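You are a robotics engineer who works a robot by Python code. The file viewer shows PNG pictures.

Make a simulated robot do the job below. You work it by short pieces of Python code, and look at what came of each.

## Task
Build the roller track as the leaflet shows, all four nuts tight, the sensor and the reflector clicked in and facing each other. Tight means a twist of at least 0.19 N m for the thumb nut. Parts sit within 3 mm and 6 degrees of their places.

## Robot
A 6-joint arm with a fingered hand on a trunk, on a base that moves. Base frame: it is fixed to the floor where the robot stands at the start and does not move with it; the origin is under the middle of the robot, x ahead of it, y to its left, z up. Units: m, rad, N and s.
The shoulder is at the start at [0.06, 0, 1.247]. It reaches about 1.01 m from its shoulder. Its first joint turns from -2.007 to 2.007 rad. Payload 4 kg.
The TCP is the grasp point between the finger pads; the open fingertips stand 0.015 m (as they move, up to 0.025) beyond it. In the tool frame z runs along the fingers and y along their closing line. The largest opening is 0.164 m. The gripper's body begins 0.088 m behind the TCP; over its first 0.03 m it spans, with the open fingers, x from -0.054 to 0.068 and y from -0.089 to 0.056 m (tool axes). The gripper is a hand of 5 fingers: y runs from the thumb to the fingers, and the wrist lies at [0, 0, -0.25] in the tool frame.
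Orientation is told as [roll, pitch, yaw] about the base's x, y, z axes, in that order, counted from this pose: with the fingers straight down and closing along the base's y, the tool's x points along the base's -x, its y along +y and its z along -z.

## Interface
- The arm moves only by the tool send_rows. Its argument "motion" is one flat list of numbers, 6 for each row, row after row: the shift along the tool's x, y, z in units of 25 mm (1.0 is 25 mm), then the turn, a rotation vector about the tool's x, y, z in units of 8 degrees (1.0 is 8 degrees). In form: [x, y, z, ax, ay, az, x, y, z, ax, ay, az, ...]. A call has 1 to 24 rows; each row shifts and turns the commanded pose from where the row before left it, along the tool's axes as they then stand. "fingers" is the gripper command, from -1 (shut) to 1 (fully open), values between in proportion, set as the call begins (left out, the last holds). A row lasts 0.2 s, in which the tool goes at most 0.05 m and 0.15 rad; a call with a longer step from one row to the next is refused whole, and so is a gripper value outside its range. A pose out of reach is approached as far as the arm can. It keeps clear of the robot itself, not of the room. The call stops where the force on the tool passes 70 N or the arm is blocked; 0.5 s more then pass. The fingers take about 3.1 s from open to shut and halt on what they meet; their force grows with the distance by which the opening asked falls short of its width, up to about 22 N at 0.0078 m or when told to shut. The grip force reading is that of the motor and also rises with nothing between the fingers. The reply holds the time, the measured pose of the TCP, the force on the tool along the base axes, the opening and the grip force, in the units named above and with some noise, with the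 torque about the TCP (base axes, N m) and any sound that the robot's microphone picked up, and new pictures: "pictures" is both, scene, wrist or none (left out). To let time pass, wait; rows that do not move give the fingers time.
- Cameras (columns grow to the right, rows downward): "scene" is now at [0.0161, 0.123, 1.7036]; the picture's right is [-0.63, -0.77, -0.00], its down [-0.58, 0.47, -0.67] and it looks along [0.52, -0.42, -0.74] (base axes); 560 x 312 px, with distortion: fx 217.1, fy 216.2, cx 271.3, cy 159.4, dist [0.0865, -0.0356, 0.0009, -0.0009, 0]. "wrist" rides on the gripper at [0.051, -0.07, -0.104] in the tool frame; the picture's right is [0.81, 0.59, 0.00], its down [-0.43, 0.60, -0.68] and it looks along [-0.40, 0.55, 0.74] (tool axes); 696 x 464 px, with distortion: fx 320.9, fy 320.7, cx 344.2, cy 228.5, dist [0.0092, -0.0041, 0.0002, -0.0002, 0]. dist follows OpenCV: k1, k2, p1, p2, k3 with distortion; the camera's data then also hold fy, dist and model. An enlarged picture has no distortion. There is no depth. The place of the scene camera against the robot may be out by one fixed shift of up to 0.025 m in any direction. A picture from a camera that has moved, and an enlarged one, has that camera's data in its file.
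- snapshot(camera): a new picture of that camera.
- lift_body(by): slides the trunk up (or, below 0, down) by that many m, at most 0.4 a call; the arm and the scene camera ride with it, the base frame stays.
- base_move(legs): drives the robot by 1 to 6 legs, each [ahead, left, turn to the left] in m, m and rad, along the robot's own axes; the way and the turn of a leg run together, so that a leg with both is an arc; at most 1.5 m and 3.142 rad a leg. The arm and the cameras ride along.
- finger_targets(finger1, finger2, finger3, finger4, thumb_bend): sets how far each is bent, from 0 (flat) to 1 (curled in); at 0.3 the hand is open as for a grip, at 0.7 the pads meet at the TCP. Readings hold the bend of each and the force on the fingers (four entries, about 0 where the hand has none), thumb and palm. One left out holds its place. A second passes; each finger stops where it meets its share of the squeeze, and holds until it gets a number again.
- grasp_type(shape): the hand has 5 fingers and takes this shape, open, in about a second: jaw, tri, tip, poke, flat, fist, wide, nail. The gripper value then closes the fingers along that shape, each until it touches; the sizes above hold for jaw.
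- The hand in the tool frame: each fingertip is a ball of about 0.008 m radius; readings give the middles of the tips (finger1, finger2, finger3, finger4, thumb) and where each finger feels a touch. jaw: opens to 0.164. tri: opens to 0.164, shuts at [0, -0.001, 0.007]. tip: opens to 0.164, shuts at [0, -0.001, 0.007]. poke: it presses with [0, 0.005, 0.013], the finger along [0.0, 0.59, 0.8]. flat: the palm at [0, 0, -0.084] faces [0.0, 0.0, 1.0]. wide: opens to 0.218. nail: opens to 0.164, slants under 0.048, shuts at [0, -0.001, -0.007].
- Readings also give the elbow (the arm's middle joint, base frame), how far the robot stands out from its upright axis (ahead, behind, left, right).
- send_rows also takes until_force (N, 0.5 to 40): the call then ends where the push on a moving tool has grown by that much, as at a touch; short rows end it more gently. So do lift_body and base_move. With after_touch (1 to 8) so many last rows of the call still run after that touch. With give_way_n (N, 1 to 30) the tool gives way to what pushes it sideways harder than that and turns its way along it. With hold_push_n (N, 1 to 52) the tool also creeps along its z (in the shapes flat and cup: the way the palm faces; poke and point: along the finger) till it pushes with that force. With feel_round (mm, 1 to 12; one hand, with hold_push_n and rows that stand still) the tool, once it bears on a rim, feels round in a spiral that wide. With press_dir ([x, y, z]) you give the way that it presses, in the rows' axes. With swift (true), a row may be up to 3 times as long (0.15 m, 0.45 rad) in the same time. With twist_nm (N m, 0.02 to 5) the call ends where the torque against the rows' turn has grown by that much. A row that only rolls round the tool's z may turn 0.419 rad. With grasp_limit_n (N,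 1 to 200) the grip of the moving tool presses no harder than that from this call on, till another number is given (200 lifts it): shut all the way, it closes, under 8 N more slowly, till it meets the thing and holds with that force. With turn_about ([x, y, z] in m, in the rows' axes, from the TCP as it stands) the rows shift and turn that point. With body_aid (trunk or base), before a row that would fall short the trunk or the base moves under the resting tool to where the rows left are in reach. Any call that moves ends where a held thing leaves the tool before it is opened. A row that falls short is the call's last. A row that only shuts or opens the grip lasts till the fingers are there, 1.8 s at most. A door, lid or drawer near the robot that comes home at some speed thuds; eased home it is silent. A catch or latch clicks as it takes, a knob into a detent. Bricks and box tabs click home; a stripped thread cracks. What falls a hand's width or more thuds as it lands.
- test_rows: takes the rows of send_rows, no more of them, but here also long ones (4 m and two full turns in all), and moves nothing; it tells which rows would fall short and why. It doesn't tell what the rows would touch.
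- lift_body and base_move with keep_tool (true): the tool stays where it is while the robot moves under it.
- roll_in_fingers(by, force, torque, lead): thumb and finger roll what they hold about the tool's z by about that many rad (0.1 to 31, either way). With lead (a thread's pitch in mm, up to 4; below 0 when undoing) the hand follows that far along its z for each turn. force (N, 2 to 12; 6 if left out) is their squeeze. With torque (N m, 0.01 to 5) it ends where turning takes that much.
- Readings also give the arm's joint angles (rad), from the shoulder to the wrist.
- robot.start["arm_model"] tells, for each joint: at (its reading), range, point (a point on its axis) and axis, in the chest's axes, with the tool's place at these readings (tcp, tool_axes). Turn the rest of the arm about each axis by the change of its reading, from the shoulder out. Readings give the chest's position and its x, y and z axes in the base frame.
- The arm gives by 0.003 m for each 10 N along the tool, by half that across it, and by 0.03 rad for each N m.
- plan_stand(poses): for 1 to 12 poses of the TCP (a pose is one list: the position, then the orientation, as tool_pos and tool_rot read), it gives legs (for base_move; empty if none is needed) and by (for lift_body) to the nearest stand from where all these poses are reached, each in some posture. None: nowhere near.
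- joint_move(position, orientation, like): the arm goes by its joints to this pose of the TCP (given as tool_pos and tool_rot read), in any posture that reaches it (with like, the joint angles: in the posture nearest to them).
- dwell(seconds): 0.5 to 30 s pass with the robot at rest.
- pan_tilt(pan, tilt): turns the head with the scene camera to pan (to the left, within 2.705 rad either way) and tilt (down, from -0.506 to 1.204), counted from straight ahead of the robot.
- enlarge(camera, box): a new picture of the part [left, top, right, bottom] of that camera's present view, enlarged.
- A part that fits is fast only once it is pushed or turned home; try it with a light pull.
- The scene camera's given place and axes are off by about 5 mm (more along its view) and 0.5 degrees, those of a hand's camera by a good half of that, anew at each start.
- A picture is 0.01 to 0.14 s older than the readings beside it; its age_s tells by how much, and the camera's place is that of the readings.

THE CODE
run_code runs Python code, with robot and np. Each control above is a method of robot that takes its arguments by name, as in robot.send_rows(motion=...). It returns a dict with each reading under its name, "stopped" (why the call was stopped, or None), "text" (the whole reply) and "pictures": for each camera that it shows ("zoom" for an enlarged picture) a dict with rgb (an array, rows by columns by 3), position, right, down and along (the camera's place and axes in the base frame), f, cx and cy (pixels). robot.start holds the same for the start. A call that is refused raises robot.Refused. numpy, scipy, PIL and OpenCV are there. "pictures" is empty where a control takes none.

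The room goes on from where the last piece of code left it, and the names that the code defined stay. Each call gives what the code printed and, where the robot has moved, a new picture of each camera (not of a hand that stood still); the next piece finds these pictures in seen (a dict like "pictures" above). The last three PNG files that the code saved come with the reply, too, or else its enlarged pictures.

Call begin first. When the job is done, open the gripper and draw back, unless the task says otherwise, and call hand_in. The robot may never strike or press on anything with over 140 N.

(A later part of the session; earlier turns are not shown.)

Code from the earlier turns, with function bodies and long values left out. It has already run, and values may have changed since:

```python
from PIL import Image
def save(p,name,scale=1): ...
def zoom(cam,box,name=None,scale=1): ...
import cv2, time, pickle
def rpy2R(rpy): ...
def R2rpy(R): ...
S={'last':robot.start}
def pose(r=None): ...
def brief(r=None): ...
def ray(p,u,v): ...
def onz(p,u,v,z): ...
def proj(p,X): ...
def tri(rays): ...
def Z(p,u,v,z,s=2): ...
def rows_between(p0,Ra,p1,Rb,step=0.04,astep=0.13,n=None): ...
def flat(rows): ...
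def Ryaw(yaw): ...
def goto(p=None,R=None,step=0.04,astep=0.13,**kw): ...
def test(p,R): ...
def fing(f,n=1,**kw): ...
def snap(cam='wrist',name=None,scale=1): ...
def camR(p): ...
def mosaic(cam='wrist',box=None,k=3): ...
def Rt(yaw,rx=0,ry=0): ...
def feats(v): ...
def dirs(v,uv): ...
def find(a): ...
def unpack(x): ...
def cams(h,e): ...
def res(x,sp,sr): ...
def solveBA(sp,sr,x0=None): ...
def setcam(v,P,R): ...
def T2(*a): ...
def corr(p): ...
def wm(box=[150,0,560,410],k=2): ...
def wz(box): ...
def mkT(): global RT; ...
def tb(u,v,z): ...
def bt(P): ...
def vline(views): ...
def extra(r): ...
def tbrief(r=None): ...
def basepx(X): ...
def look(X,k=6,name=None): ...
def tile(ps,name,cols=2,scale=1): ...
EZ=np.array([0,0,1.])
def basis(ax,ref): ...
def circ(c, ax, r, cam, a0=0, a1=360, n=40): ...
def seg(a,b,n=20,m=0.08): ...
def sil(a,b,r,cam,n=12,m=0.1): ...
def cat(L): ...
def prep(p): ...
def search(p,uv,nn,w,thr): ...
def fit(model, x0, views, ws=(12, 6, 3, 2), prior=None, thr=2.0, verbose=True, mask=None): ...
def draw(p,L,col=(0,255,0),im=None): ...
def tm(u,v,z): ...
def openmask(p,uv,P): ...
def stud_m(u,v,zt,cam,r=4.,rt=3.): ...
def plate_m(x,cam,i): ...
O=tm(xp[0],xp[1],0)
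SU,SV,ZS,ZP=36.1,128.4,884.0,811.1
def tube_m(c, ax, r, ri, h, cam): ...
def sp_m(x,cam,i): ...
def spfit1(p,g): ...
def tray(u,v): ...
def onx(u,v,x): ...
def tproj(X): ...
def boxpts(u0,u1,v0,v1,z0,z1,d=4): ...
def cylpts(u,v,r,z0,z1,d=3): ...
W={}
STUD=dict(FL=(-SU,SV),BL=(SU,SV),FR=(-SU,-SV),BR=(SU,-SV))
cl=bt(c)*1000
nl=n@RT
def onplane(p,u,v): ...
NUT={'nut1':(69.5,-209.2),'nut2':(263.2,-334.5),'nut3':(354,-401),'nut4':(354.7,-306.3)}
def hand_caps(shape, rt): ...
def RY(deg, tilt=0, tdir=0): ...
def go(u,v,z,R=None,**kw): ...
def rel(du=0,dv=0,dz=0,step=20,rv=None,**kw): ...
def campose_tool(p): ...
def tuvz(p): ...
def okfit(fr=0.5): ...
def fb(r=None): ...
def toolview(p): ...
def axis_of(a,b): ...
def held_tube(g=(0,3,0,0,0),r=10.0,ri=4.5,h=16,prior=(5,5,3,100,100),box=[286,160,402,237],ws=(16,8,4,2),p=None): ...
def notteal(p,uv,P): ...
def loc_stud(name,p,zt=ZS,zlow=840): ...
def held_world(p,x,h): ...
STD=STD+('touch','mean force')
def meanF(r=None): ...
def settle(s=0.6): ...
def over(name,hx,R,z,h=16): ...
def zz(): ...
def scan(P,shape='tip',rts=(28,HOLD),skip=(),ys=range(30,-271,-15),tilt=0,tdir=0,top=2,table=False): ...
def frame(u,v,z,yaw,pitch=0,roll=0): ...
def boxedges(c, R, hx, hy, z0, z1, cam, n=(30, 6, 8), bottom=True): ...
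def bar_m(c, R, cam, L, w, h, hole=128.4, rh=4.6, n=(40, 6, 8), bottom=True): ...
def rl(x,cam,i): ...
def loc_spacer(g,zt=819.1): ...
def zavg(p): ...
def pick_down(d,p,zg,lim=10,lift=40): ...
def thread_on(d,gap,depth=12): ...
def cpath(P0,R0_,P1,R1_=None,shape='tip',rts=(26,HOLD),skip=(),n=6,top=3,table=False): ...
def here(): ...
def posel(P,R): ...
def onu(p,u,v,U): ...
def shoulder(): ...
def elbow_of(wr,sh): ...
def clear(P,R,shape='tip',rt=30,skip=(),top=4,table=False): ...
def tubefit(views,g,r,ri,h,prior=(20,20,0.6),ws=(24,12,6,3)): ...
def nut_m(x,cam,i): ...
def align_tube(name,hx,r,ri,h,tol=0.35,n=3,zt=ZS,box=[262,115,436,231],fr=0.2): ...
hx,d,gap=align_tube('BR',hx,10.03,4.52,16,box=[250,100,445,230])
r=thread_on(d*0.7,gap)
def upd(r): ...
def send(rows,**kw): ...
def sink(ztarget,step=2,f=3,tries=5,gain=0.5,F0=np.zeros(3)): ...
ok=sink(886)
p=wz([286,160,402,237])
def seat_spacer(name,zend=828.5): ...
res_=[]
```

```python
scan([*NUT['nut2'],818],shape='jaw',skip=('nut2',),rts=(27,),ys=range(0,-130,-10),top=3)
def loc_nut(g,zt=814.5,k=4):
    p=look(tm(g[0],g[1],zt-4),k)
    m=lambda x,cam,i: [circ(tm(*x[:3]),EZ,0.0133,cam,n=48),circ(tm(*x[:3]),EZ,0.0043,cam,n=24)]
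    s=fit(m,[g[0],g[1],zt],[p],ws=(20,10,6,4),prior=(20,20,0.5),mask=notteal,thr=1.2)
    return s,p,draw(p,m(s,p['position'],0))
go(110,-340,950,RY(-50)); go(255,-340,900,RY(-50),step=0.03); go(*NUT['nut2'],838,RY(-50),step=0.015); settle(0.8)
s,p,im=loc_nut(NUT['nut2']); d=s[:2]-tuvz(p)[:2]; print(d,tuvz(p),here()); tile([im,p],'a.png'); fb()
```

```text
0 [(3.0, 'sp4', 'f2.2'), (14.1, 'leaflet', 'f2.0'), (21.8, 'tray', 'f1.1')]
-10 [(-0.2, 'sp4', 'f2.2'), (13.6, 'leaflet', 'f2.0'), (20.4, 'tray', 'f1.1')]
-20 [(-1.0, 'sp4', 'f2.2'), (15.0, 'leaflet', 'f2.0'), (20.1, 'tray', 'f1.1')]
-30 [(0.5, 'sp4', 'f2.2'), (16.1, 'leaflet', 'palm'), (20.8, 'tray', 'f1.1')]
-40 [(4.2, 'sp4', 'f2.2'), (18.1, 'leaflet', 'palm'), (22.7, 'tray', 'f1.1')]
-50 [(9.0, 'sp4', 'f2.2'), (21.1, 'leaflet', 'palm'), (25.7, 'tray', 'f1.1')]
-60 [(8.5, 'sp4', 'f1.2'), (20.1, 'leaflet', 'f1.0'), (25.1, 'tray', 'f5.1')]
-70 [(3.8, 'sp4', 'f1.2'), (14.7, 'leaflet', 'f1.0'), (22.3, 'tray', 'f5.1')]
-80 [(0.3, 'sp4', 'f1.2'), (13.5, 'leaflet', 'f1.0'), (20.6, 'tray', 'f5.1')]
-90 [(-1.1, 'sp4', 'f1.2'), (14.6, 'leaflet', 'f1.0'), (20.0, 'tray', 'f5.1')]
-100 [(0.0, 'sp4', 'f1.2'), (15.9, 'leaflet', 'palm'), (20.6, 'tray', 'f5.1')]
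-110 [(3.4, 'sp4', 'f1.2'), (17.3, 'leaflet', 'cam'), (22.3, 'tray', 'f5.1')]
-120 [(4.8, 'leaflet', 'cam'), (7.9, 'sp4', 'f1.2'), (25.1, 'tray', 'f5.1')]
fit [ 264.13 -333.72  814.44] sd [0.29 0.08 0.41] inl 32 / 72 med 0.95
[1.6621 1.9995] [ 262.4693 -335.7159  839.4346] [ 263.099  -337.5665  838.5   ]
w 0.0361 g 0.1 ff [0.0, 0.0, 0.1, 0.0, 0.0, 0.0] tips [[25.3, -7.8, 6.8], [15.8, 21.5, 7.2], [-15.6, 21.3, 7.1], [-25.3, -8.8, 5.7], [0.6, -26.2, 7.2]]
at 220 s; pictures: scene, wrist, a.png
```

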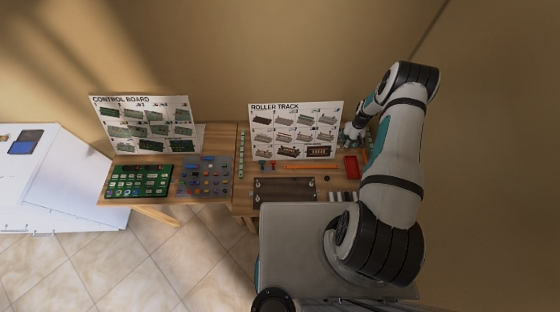

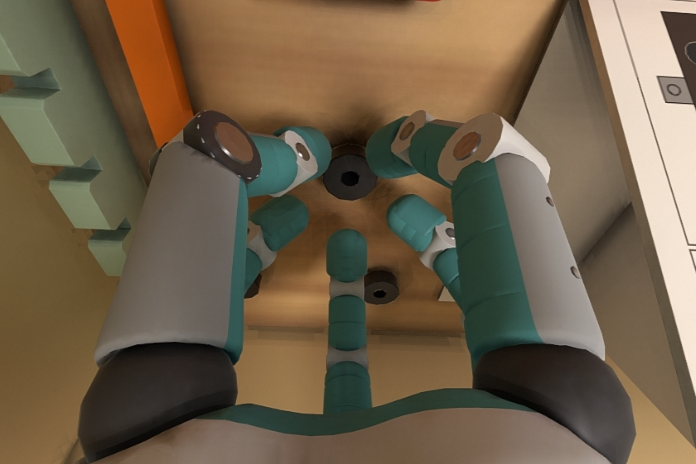

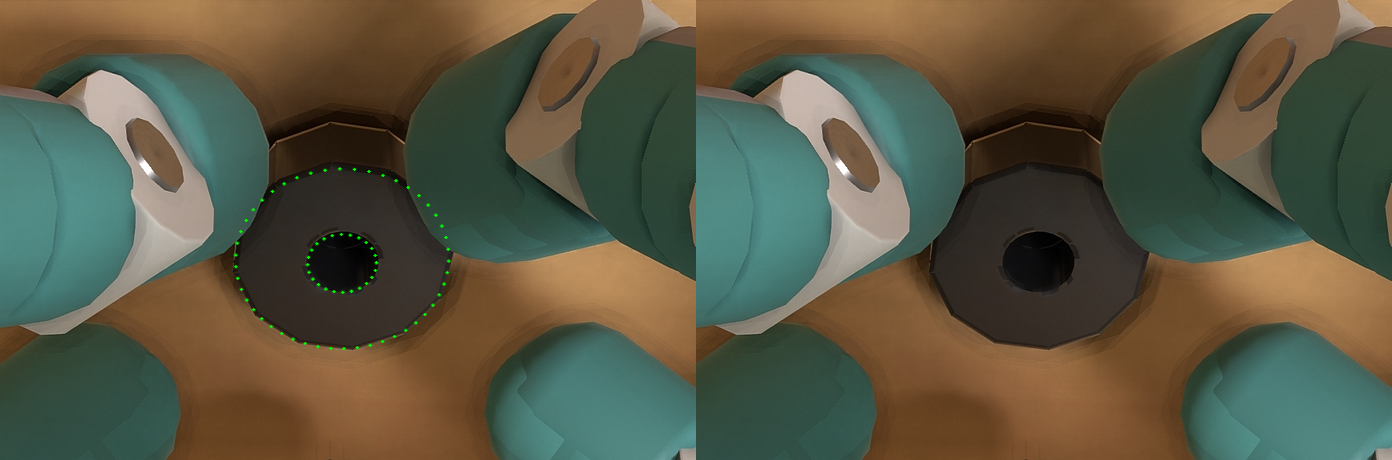

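```python
rel(d[0]*0.8,d[1]*0.8,0); rel(0,0,823-zavg(p),step=8); r=rel(0,0,-10,step=1.5,until_force=3); settle(0.8); tbrief(); print(meanF()); fb()
p=wz([257,140,431,256]); print(tuvz(p))
rel(0,0,0.8)
r=fing(-1,grasp_limit_n=8); r=send([[0]*6]*2); fb()
rel(0,0,12,step=4); settle(); tbrief(); fb()
p2=wz([286,160,402,237]); tile([p,p2],'a.png')
```

```text
STOP: stopped in row 7: the force on the tool changed by as much a
t 224.3 uvz [ 263.8 -334.7  815.2] rot [0.001, 0.002, -1.044] F [-0.1, 0.2, 0.4] T [-0.02, -0.01, -0.03] w 0.0371 g 0.0
[-0.1242 -0.1028  0.14  ]
w 0.0371 g 0.0 ff [0.0, 0.0, 0.1, 0.0, 0.2, 0.1] tips [[25.3, -7.8, 6.8], [15.8, 21.5, 7.2], [-15.6, 22.4, 6.9], [-25.3, -8.8, 5.7], [0.0, -27.7, 6.7]]
[ 263.0884 -334.6619  816.7244]
w 0.0182 g 7.5 ff [7.0, 8.3, 8.1, 7.2, 9.8, 0.0] tips [[17.5, -5.1, 5.7], [11.1, 16.2, 6.9], [-11.2, 15.3, 7.1], [-17.3, -5.7, 5.9], [0.2, -17.7, 7.4]]
t 228.5 uvz [ 263.  -334.7  828.3] rot [0.001, 0.002, -1.044] F [0.0, -0.4, 0.2] T [-0.03, 0.03, 0.01] w 0.0182 g 8.3
w 0.0182 g 8.3 ff [7.1, 8.4, 8.2, 7.2, 9.8, 0.1] tips [[17.5, -5.1, 5.7], [11.1, 16.2, 6.9], [-11.2, 15.3, 7.1], [-17.3, -5.7, 5.9], [0.2, -17.7, 7.4]]
at 229 s; pictures: scene, wrist, a.png
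```

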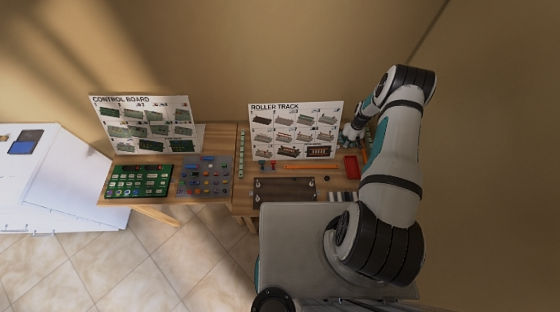

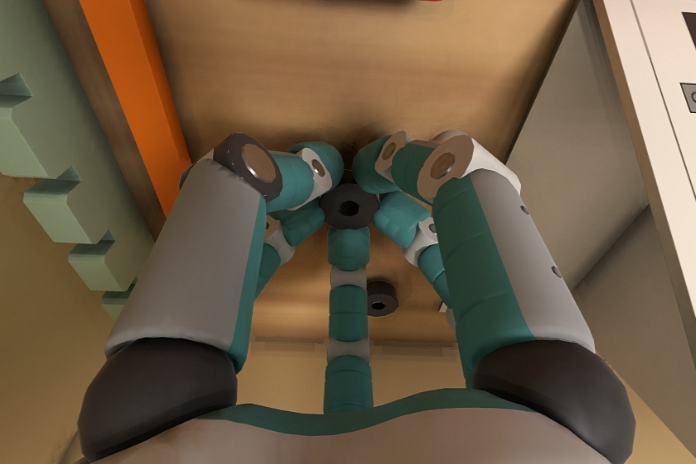

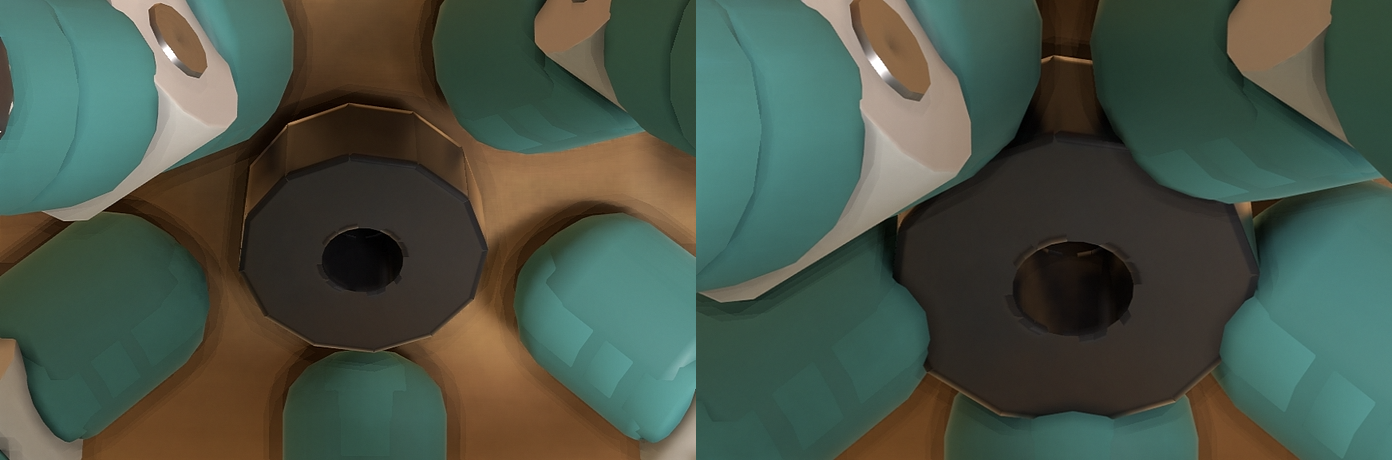

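```python
go(285,-370,828,RY(-40),step=0.01); r=rel(0,0,816-zz(),step=2,until_force=3); tbrief()
fing(-0.6); settle(); 
rel(0,0,22,step=6); settle()
s,p,im=loc_nut([285,-370]); NUT['nut2']=tuple(s[:2]); W['nut2']=cylpts(s[0],s[1],13.5,803,815)
rel(0,0,40); fing(0.0)
go(215,-345,890,RY(-50,15,-90)); settle()
s4,p,im2=loc_spacer([246,-289]); tile([im,im2],'a.png')
C2=wm([150,0,696,464],2); save(C2,'b.png')
```

```text
t 231.6 uvz [ 286.8 -370.1  816.9] rot [0.0, 0.004, -0.872] F [0.3, -0.3, -1.0] T [0.02, 0.02, -0.02] w 0.019 g 7.7
fit [ 287.73 -369.38  814.52] sd [0.29 0.11 0.42] inl 31 / 72 med 0.91
fit [ 245.71 -288.89  819.28] sd [0.31 0.24 0.47] inl 93 / 96 med 0.12
at 239 s; pictures: scene, wrist, a.png, b.png
```

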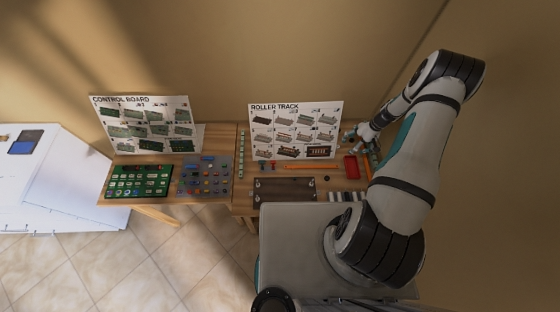

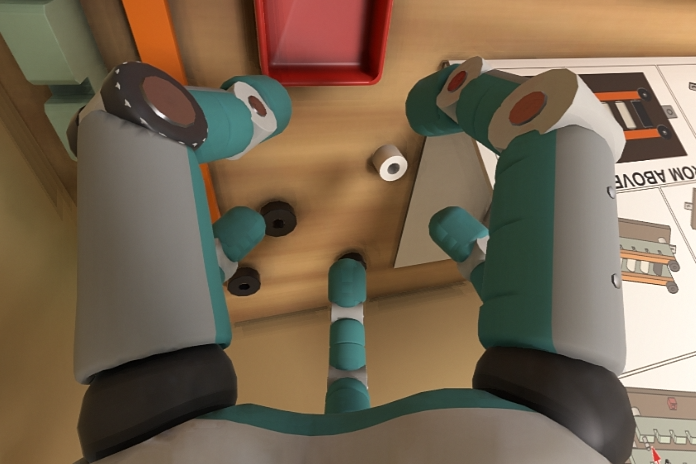

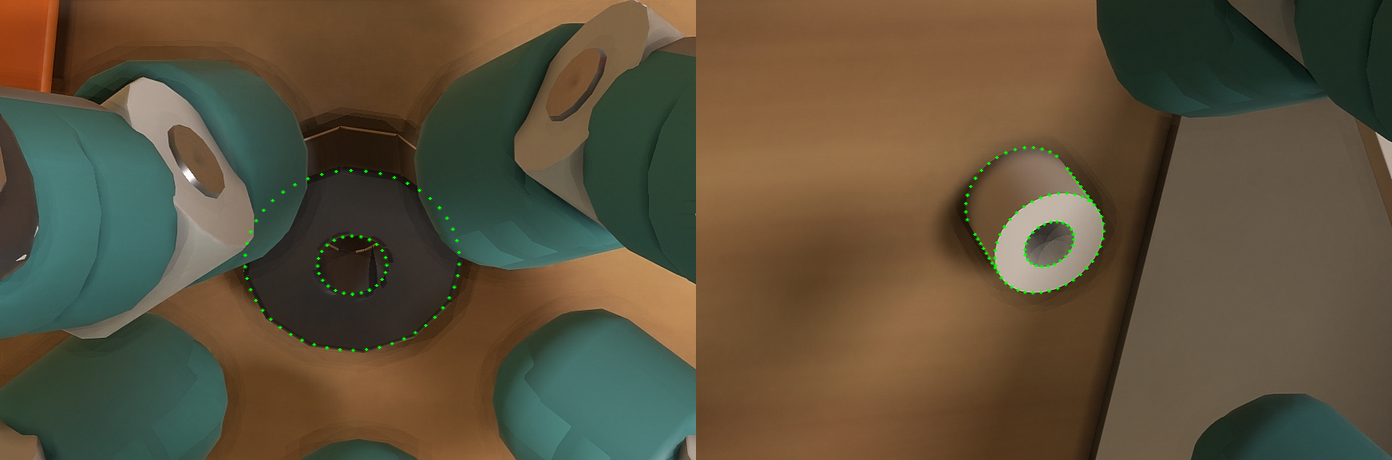

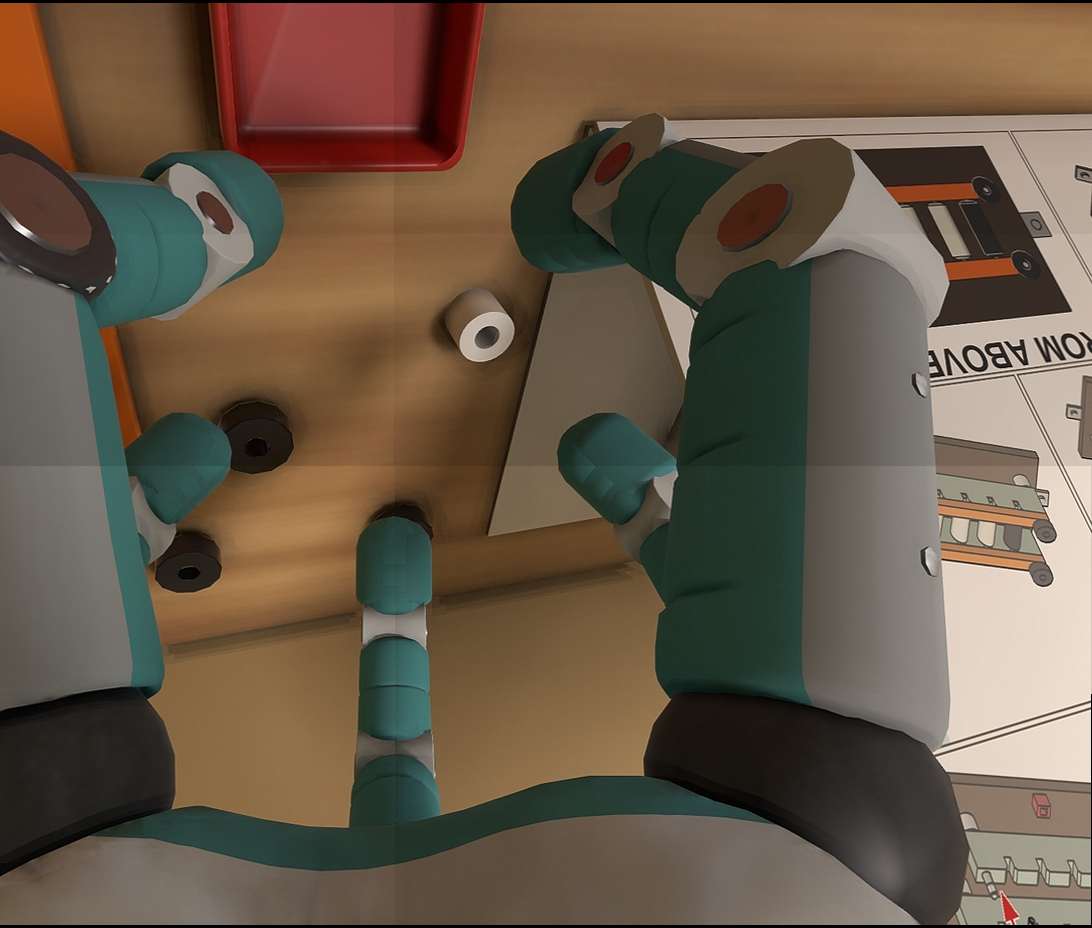

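```python
lv,ls=np.meshgrid(np.linspace(0,1,140),np.linspace(0,318,130))
lz=803+ls*np.cos(np.radians(30)); lvv=(-261.5+2.5*ls/300)*(1-lv)+160*lv; lu=cl[0]-(nl[1]*(lvv-cl[1])+nl[2]*(lz-cl[2]))/nl[0]
L_=np.c_[lu.ravel(),lvv.ravel(),lz.ravel()]; edge=(lv.ravel()<0.06)|(lv.ravel()>0.94)|(ls.ravel()>300)
W['leaflet']=np.vstack([L_[edge],L_[edge]+[3,0,-1.7],L_[~edge][::5]])
W['leaffoot']=boxpts(180,376,-260.5,160,803,806,5)
def tiltP(c,R): return np.array(c,float)-RT.T@R@[0,0,6.5]
res_=[]
for tilt in(15,17,19):
    for tdir in(-100,-85,-70,-55):
        for y in range(-62,-30,4):
            R=RY(y,tilt,tdir); P=tiltP([245.7,-288.9,815.5],R)
            c=clear(P,R,'jaw',22,skip=('sp4',),top=2)
            res_.append((c[0][0],tilt,tdir,y,c))
for t in(15,17,19):
    for x in sorted([a for a in res_ if a[1]==t],reverse=True)[:3]: print(x[1:])
```

```text
(15, -55, -50, [(1.7, 'leaflet', 'f1.1'), (6.2, 'leaffoot', 'f2.2')])
(15, -70, -50, [(1.5, 'leaflet', 'palm'), (7.2, 'leaffoot', 'f2.2')])
(15, -85, -54, [(0.9, 'leaflet', 'f1.1'), (8.0, 'leaffoot', 'f2.2')])
(17, -70, -50, [(4.6, 'leaflet', 'f1.1'), (7.8, 'leaffoot', 'f2.2')])
(17, -55, -46, [(4.3, 'leaflet', 'palm'), (6.8, 'leaffoot', 'f2.2')])
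(17, -70, -46, [(3.6, 'leaflet', 'palm'), (7.9, 'leaffoot', 'f2.2')])
(19, -55, -46, [(7.4, 'leaffoot', 'f2.2'), (7.4, 'leaflet', 'f1.1')])
(19, -70, -46, [(7.1, 'leaflet', 'f2.0'), (8.5, 'leaffoot', 'f2.2')])
(19, -70, -50, [(6.2, 'leaflet', 'f1.1'), (8.4, 'leaffoot', 'f2.2')])
at 239 s; pictures: none, as the robot has not moved
```

```python
R4=RY(-48,18,-70); P4=tiltP([245.7,-288.9,815.7],R4); print(P4)
Pa=P4+[2.5,-7,24]; Pb=P4+[0,-40,40]
print(cpath(Pa,R4,P4,None,'jaw',(22,),skip=('sp4',),table=True,top=4)); print(cpath(Pb,R4,Pa,None,'jaw',(22,),top=3)); print(cpath(here(),pose()[1],Pb,R4,'jaw',(22,),top=3))
print(test(tm(*P4),R4).split('\n')[0])
fing(-0.62)
go(*Pb,R4,step=0.02); r=go(*Pa,R4,step=0.008,until_force=3); settle(0.8); tbrief(); fb()
s,p,im=loc_spacer(s4); print(tuvz(p),Pa, s[:2]-s4[:2]); Image.fromarray(im).save('a.png')
robot.pan_tilt(pan=-0.3,tilt=0.9); ps=snap('scene'); uv=proj(ps,pose()[0]+[0,0,0.06])[0]; zoom('scene',[uv[0]-47,uv[1]-26,uv[0]+47,uv[1]+26],'b.png',2)
```

```text
[ 246.387  -290.7875  821.8819]
[(-3.2, 'table', 'f4.2'), (3.7, 'leaflet', 'f2.0'), (8.3, 'leaffoot', 'f2.2'), (20.2, 'tray', 'f5.1')]
[(3.7, 'leaflet', 'f2.0'), (15.1, 'sp4', 'f4.2'), (32.8, 'tray', 'f5.2')]
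[(20.5, 'leaflet', 'f2.0'), (33.9, 'nut2', 'f4.2'), (35.8, 'sp4', 'f2.2')]
every row is in reach
t 245.3 uvz [ 248.7 -297.5  846.6] rot [0.121, 0.295, -0.991] F [0.2, -0.2, 0.6] T [0.01, 0.02, -0.01] w 0.0328 g 0.0
w 0.0328 g 0.0 ff [0.1, 0.0, 0.0, 0.0, 0.0, 0.1] tips [[21.7, -7.4, 7.0], [14.2, 18.5, 5.9], [-13.2, 19.2, 5.8], [-22.0, -7.3, 6.5], [0.4, -24.1, 6.2]]
fit [ 246.34 -289.04  818.77] sd [0.24 0.18 0.44] inl 67 / 96 med 0.31
[ 248.188  -296.2062  844.369 ] [ 248.887  -297.7875  845.8819] [ 0.6318 -0.1502]
at 247 s; pictures: scene, wrist, a.png, b.png
```

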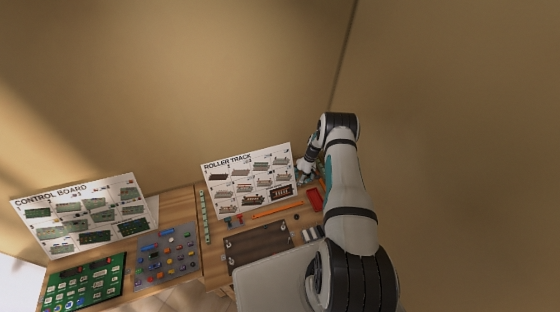

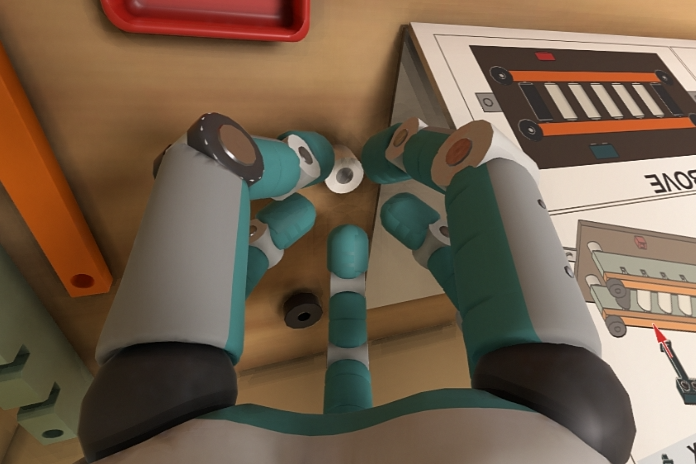

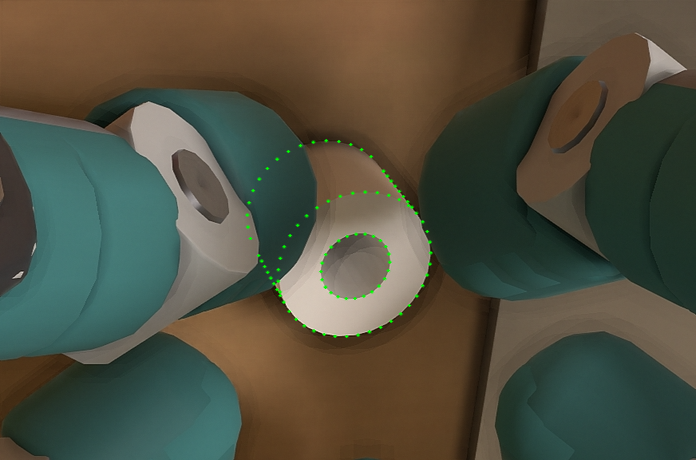

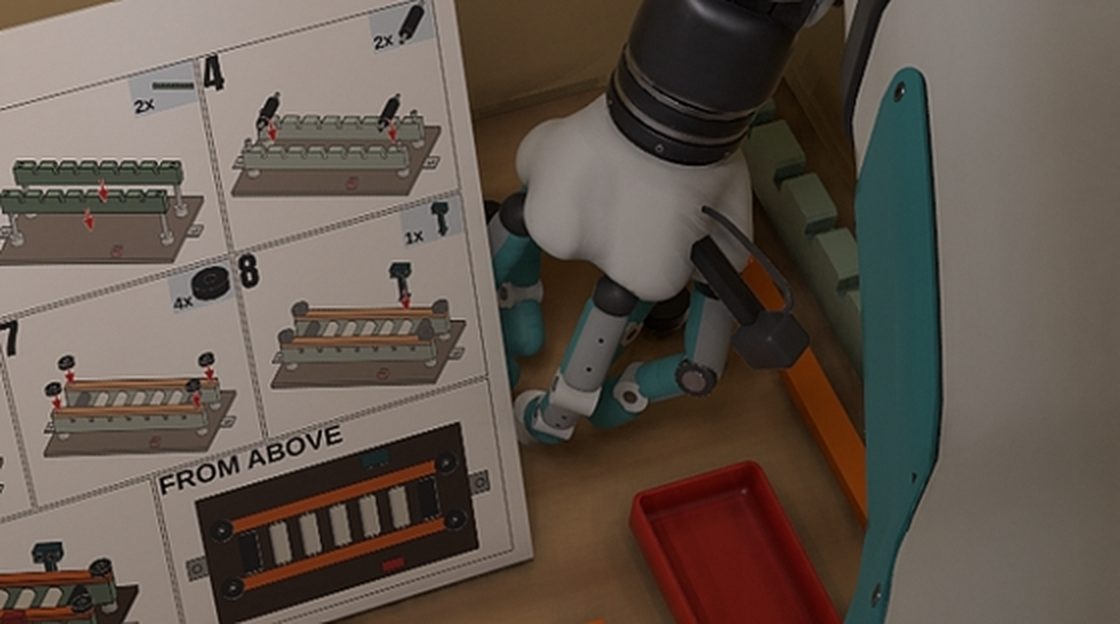

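```python
cur=0.5*(tuvz(p)+here()); dd=P4+[0.3,0,0]-cur
r=rel(*dd,step=3,until_force=3); settle(); tbrief(); print(meanF()); fb()
p1=wz([257,140,431,256])
r=fing(-1,grasp_limit_n=6); r=send([[0]*6]*3); fb(); print(meanF(), r.get('touch'))
p2=wz([257,140,431,256]); tile([p1,p2],'a.png')
```

```text
t 249.2 uvz [ 248.  -292.6  820.8] rot [0.121, 0.295, -0.991] F [-0.4, 0.1, 0.1] T [0.04, 0.03, -0.01] w 0.0328 g 0.0
[-0.1479  0.2077 -0.1   ]
w 0.0328 g 0.0 ff [0.1, 0.0, 0.1, 0.0, 0.1, 0.0] tips [[21.7, -7.4, 7.0], [14.2, 18.5, 5.9], [-13.2, 19.2, 5.8], [-22.0, -7.3, 6.5], [0.4, -24.1, 6.2]]
w 0.017 g 4.3 ff [4.2, 3.0, 4.4, 3.0, 2.7, 0.0] tips [[14.7, -5.1, 6.7], [9.4, 12.4, 6.2], [-8.7, 12.9, 7.0], [-14.5, -4.9, 5.9], [0.6, -15.8, 6.1]]
[0.032  0.3406 1.18  ] [[0.009, -0.0029, 0.0088], [0.0044, 0.0079, 0.0087], [-0.0053, 0.0076, 0.0077], [-0.0095, -0.0038, 0.0086], [-0.0007, -0.0102, 0.0068]]
at 251 s; pictures: scene, wrist, a.png
```

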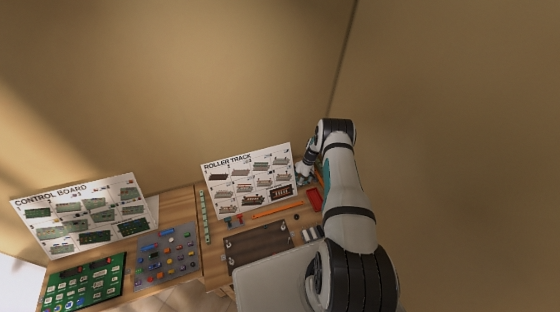

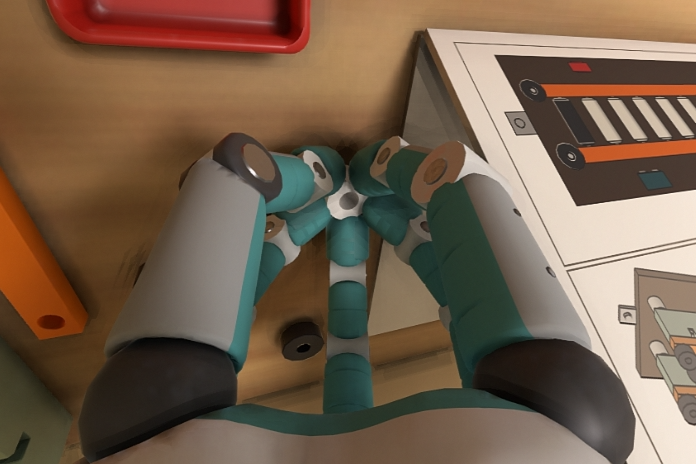

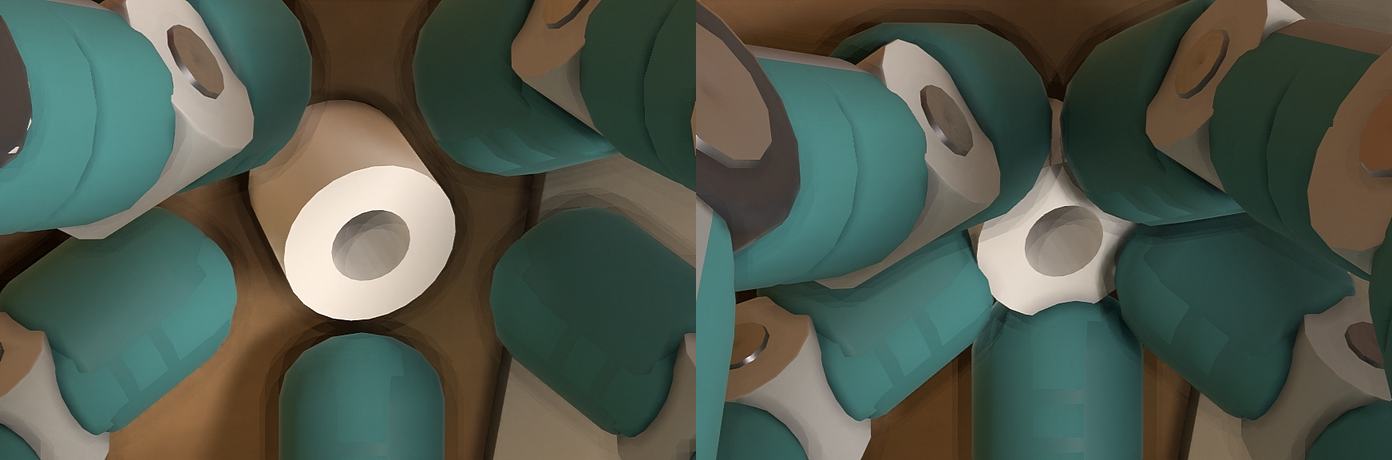

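```python
z0=zz()
rel(0,-1.5,3,step=1.5); fb(); rel(3,-50,0,step=8); settle(); fb()
p1=wz([257,140,431,256])
r=rel(0,0,-4,step=1,until_force=2.5); tbrief()
fing(-0.58); settle(); p2=wz([257,140,431,256])
rel(2.5,-7,26,step=6); settle()
s,p,im=loc_spacer([249,-341]); tile([p1,p2,im],'a.png',3)
```

```text
w 0.0174 g 5.3 ff [4.3, 3.5, 2.8, 2.2, 2.9, 0.0] tips [[11.5, -3.5, 4.7], [8.0, 10.4, 5.5], [-8.2, 11.6, 5.7], [-12.6, -4.4, 4.8], [0.2, -15.3, 5.0]]
w 0.018 g 6.1 ff [5.7, 5.1, 5.0, 3.5, 3.6, 0.0] tips [[13.6, -3.8, 5.0], [6.6, 9.6, 4.8], [-8.0, 9.9, 3.8], [-10.6, -3.6, 4.0], [0.2, -13.2, 4.2]]
  STOP: stopped in row 3: the force on the tool changed by as much a
t 256.0 uvz [ 251.  -343.4  826. ] rot [0.12, 0.293, -0.993] F [0.2, 0.3, 1.5] T [-0.04, 0.01, 0.01] w 0.0179 g 5.9
fit [ 247.8  -338.29  818.94] sd [0.2  0.16 0.41] inl 77 / 96 med 0.27
at 260 s; pictures: scene, wrist
```

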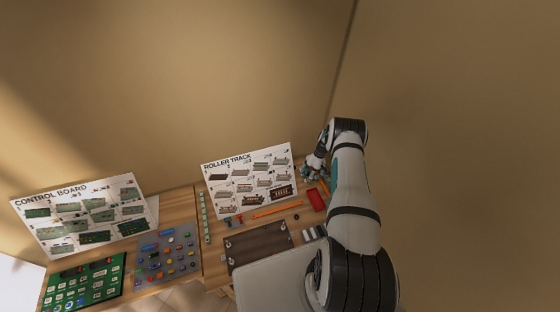

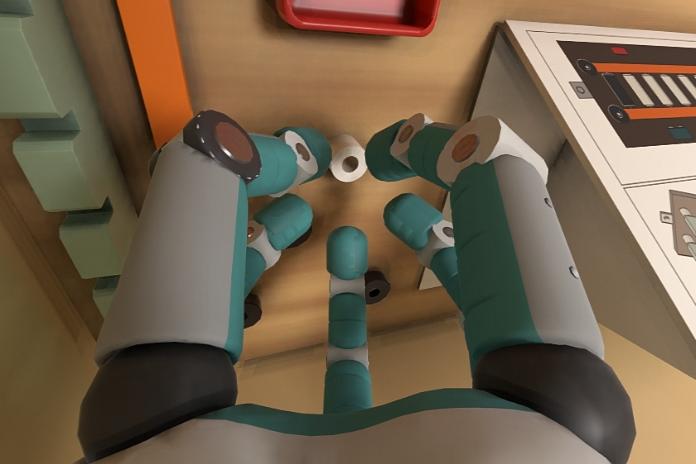

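```python
del W['sp4']
scan([s[0],s[1],818],shape='jaw',rts=(25,),ys=range(-10,-100,-12),top=3)
go(s[0],s[1],850,RY(-58),step=0.01,astep=0.08); go(s[0],s[1],838,RY(-58),step=0.01); settle(0.8)
def loc_spacer(g,zt=819.1):
    p=look(tm(g[0],g[1],zt-6),4)
    m=lambda x,cam,i: tube_m(tm(x[0],x[1],x[2]),EZ,0.01005,0.00458,0.016,cam)
    s=fit(m,[g[0],g[1],zt],[p],ws=(24,12,6,3),prior=(20,20,0.6),mask=notteal)
    return s,p,draw(p,m(s,p['position'],0))
s,p,im=loc_spacer(s); okfit(); d=s[:2]-tuvz(p)[:2]; print(d,tuvz(p),here())
assert np.abs(d).max()<3
pick_down(d,p,818.5,lim=10,lift=30); settle()
hx,p,im2=held_tube((0.5,0.5,-0.5,0,0),r=10.05,ri=4.59,prior=(3,3,0.7,30,30)); tile([im,im2],'a.png')
```

```text
-10 [(0.9, 'nut2', 'f4.2'), (10.4, 'tray', 'f1.1'), (12.9, 'leaflet', 'f2.0')]
-22 [(0.1, 'nut2', 'f4.2'), (10.2, 'tray', 'f1.1'), (12.6, 'leaflet', 'f2.0')]
-34 [(2.0, 'nut2', 'f4.2'), (11.3, 'tray', 'f1.1'), (16.3, 'leaflet', 'f2.0')]
-46 [(5.8, 'nut2', 'f4.2'), (13.9, 'tray', 'f1.1'), (20.9, 'leaflet', 'palm')]
-58 [(9.1, 'nut2', 'f3.2'), (15.1, 'tray', 'f5.1'), (24.7, 'leaflet', 'palm')]
-70 [(4.2, 'nut2', 'f3.2'), (12.0, 'tray', 'f5.1'), (19.1, 'leaflet', 'f1.0')]
-82 [(0.9, 'nut2', 'f3.2'), (10.4, 'tray', 'f5.1'), (12.9, 'leaflet', 'f1.0')]
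-94 [(0.1, 'nut2', 'f3.2'), (10.2, 'tray', 'f5.1'), (12.6, 'leaflet', 'f1.0')]
fit [ 248.8  -336.48  819.14] sd [0.23 0.05 0.35] inl 82 / 96 med 0.2
[-1.0817  1.6661] [ 249.88   -338.1423  837.8399] [ 248.4627 -339.2034  837.3   ]
t 264.3 uvz [ 245.6 -337.5  818. ] rot [-0.002, 0.005, -1.185] F [0.1, -0.1, -0.2] T [-0.01, -0.01, -0.07] w 0.0351 g 0.0
w 0.0144 g 9.4 ff [8.2, 9.8, 9.4, 8.9, 10.4, 0.0] tips [[15.8, -5.9, 5.8], [9.4, 12.2, 5.5], [-8.5, 11.1, 7.2], [-13.2, -3.8, 6.0], [0.3, -14.8, 5.7]]
t 267.4 uvz [ 247.  -337.9  848.3] rot [0.0, 0.003, -1.185] F [-0.4, 0.9, 0.4] T [0.03, 0.02, 0.01] w 0.0142 g 10.2
w 0.0142 g 10.2 ff [8.2, 9.8, 9.2, 8.8, 10.3, 0.0] tips [[15.8, -5.9, 5.8], [9.4, 12.2, 5.5], [-8.6, 10.7, 7.1], [-13.0, -4.6, 6.9], [0.3, -14.8, 5.7]]
fit [ 1.69  0.18 -0.7  -5.06 -2.36] sd [ 0.2   0.29  0.45 12.8   8.98] inl 52 / 132 med 0.25
at 268 s; pictures: scene, wrist, a.png
```

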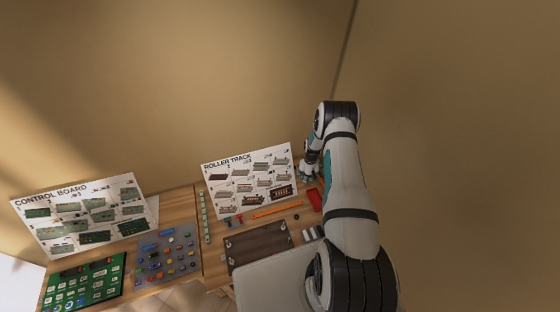

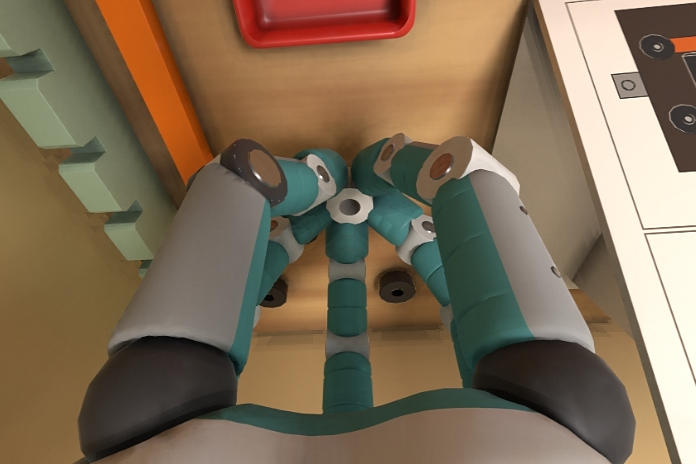

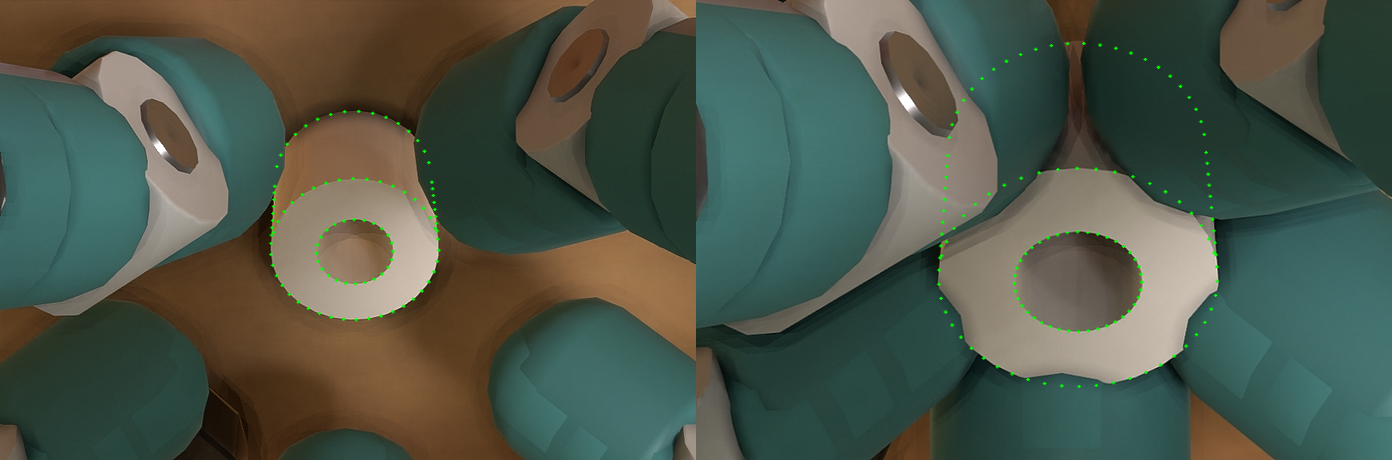

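```python
scan([-SU,-SV,828],shape='jaw',skip=('studFR','plate'),rts=(25,),ys=range(0,-121,-15),top=3)
go(235,-345,900,RY(-58),step=0.02); go(100,-320,945,RY(-58)); print(test(tm(-SU,-SV,940),RY(-90)).split('\n')[0])
```

```text
0 [(8.0, 'rollers', 'f5.1'), (8.4, 'studBR', 'f4.0'), (34.0, 'sockR', 'f2.1')]
-15 [(8.9, 'rollers', 'f5.1'), (23.4, 'studBR', 'f4.0'), (31.0, 'sockR', 'f2.1')]
-30 [(11.9, 'rollers', 'f5.1'), (14.3, 'studBR', 'f3.0'), (32.7, 'sockR', 'f2.1')]
-45 [(1.0, 'studBR', 'f3.0'), (11.2, 'rollers', 'f4.1'), (38.3, 'sockR', 'f2.1')]
-60 [(-0.6, 'studBR', 'f3.0'), (8.6, 'rollers', 'f4.1'), (38.8, 'sockR', 'f1.1')]
-75 [(7.9, 'rollers', 'f4.1'), (11.3, 'studBR', 'f3.0'), (33.1, 'sockR', 'f1.1')]
-90 [(9.4, 'rollers', 'f4.1'), (26.5, 'studBR', 'f3.0'), (31.0, 'sockR', 'f1.1')]
-105 [(11.3, 'studBR', 'f2.0'), (12.9, 'rollers', 'f4.1'), (33.5, 'sockR', 'f1.1')]
-120 [(-0.6, 'studBR', 'f2.0'), (10.5, 'rollers', 'f3.1'), (39.7, 'sockR', 'f1.1')]
every row is in reach
at 270 s; pictures: scene, wrist
```

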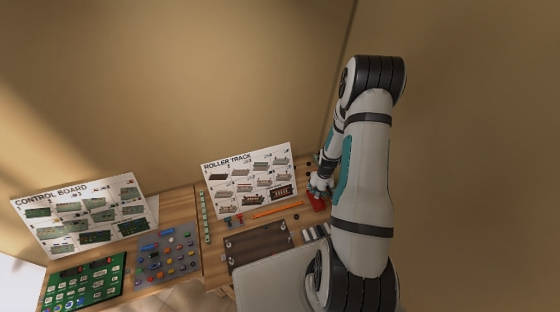

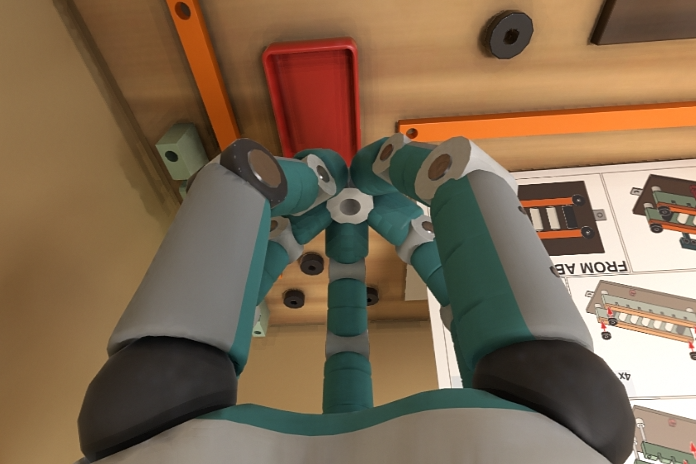

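```python
over('FR',hx,RY(-90),940); over('FR',hx,RY(-90),936)
hx,d,gap=align_tube('FR',hx,10.05,4.59,16,box=[250,100,445,230])
rel(d[0]*0.7,d[1]*0.7,-(gap-3)); ok=sink(885); print(ok)
p=wz([286,160,402,237]); save(p,'b.png')
```

```text
fit [ 1.84  0.24 -0.86 -2.34 -1.75] sd [ 0.27  0.37  0.57 15.02 12.88] inl 50 / 132 med 0.19
fit [ -35.3  -128.1   884.11] sd [0.26 0.18 0.57] inl 91 / 102 med 0.34
 err [-0.08  1.44] gap 37.5 ax [-0.0008  0.0011  1.    ]
fit [ 1.92  0.16 -0.95 -1.33  0.71] sd [ 0.26  0.36  0.56 14.66 11.81] inl 50 / 132 med 0.18
fit [ -35.12 -128.51  883.98] sd [0.27 0.19 0.57] inl 80 / 102 med 0.31
 err [0.79 0.13] gap 37.5 ax [0.0018 0.0018 1.    ]
fit [ 1.95  0.11 -1.02 -0.57  2.46] sd [ 0.27  0.36  0.57 14.42 11.44] inl 50 / 132 med 0.16
fit [ -35.49 -127.47  884.03] sd [0.26 0.18 0.57] inl 79 / 102 med 0.27
 err [0.94 0.09] gap 38.2 ax [0.0038 0.0012 1.    ]
  z 883.1 F [ 1.22 -0.6   0.08]
True
at 282 s; pictures: scene, wrist, a.png, b.png
```

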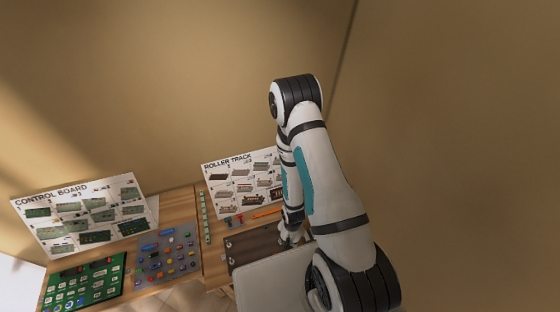

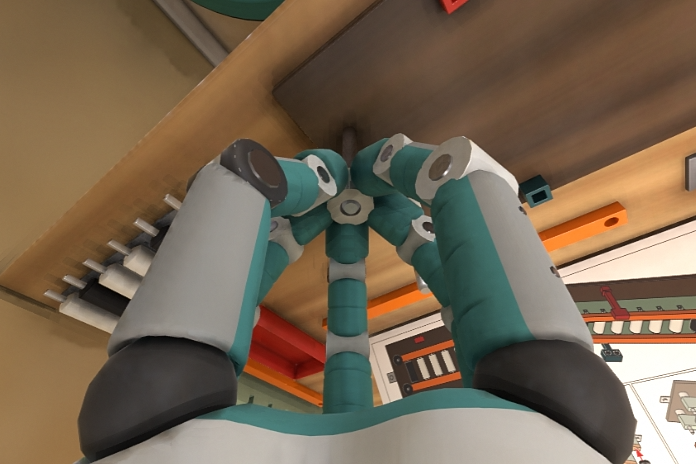

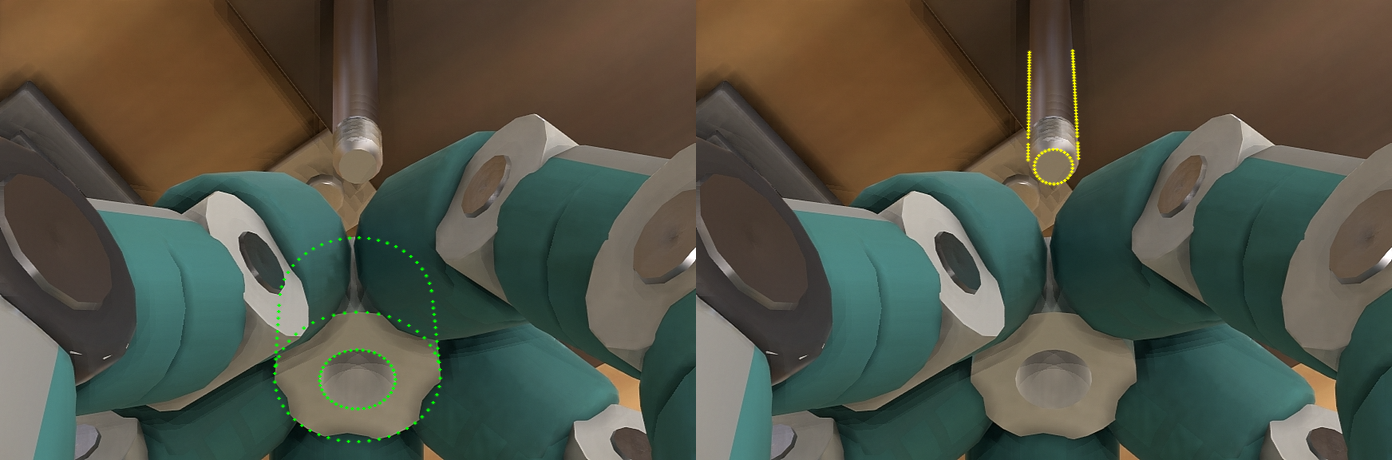

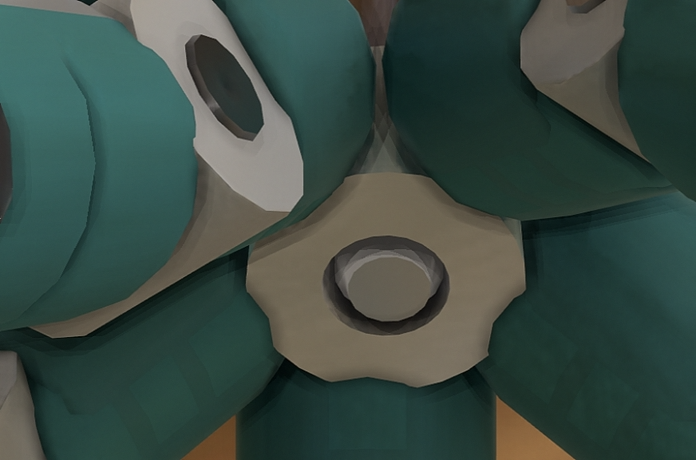

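```python
rel(0.3,-0.2,0); seat_spacer('FR')
fing(0.6); go(40,-130,985,RY(-54)); settle()
def leafrect(p,v0,v1,s0,s1,res=6):
    vv,ss=np.meshgrid(np.linspace(v0,v1,int(abs(v1-v0)*res)),np.linspace(s1,s0,int(abs(s1-s0)*res)))
    z=803+ss*np.cos(np.radians(30)); u=cl[0]-(nl[1]*(vv-cl[1])+nl[2]*(z-cl[2]))/nl[0]
    P=O+np.c_[u.ravel(),vv.ravel(),z.ravel()]@RT.T/1000
    uv=proj(p,P).astype(np.float32); return cv2.remap(p['rgb'],uv[:,0].reshape(vv.shape),uv[:,1].reshape(vv.shape),cv2.INTER_CUBIC)
q=wm([215,130,500,330],5)
Image.fromarray(leafrect(q,60,-262,0,125,4.3)).save('a.png')
```

```text
z 828.6 F [-0.29  0.12 -0.26]
t 285.3 uvz [ -36.1 -130.8  828.6] rot [-0.002, 0.0, -1.743] F [0.1, -0.5, 0.4] T [-0.03, -0.03, -0.01] w 0.0145 g 9.9
t 288.7 uvz [ -35.5 -129.4  923.5] rot [-0.002, 0.0, -1.743] F [-1.2, -0.4, 0.6] T [0.02, 0.01, -0.02] w 0.0353 g 0.0
at 293 s; pictures: scene, wrist, b.png, a.png
```

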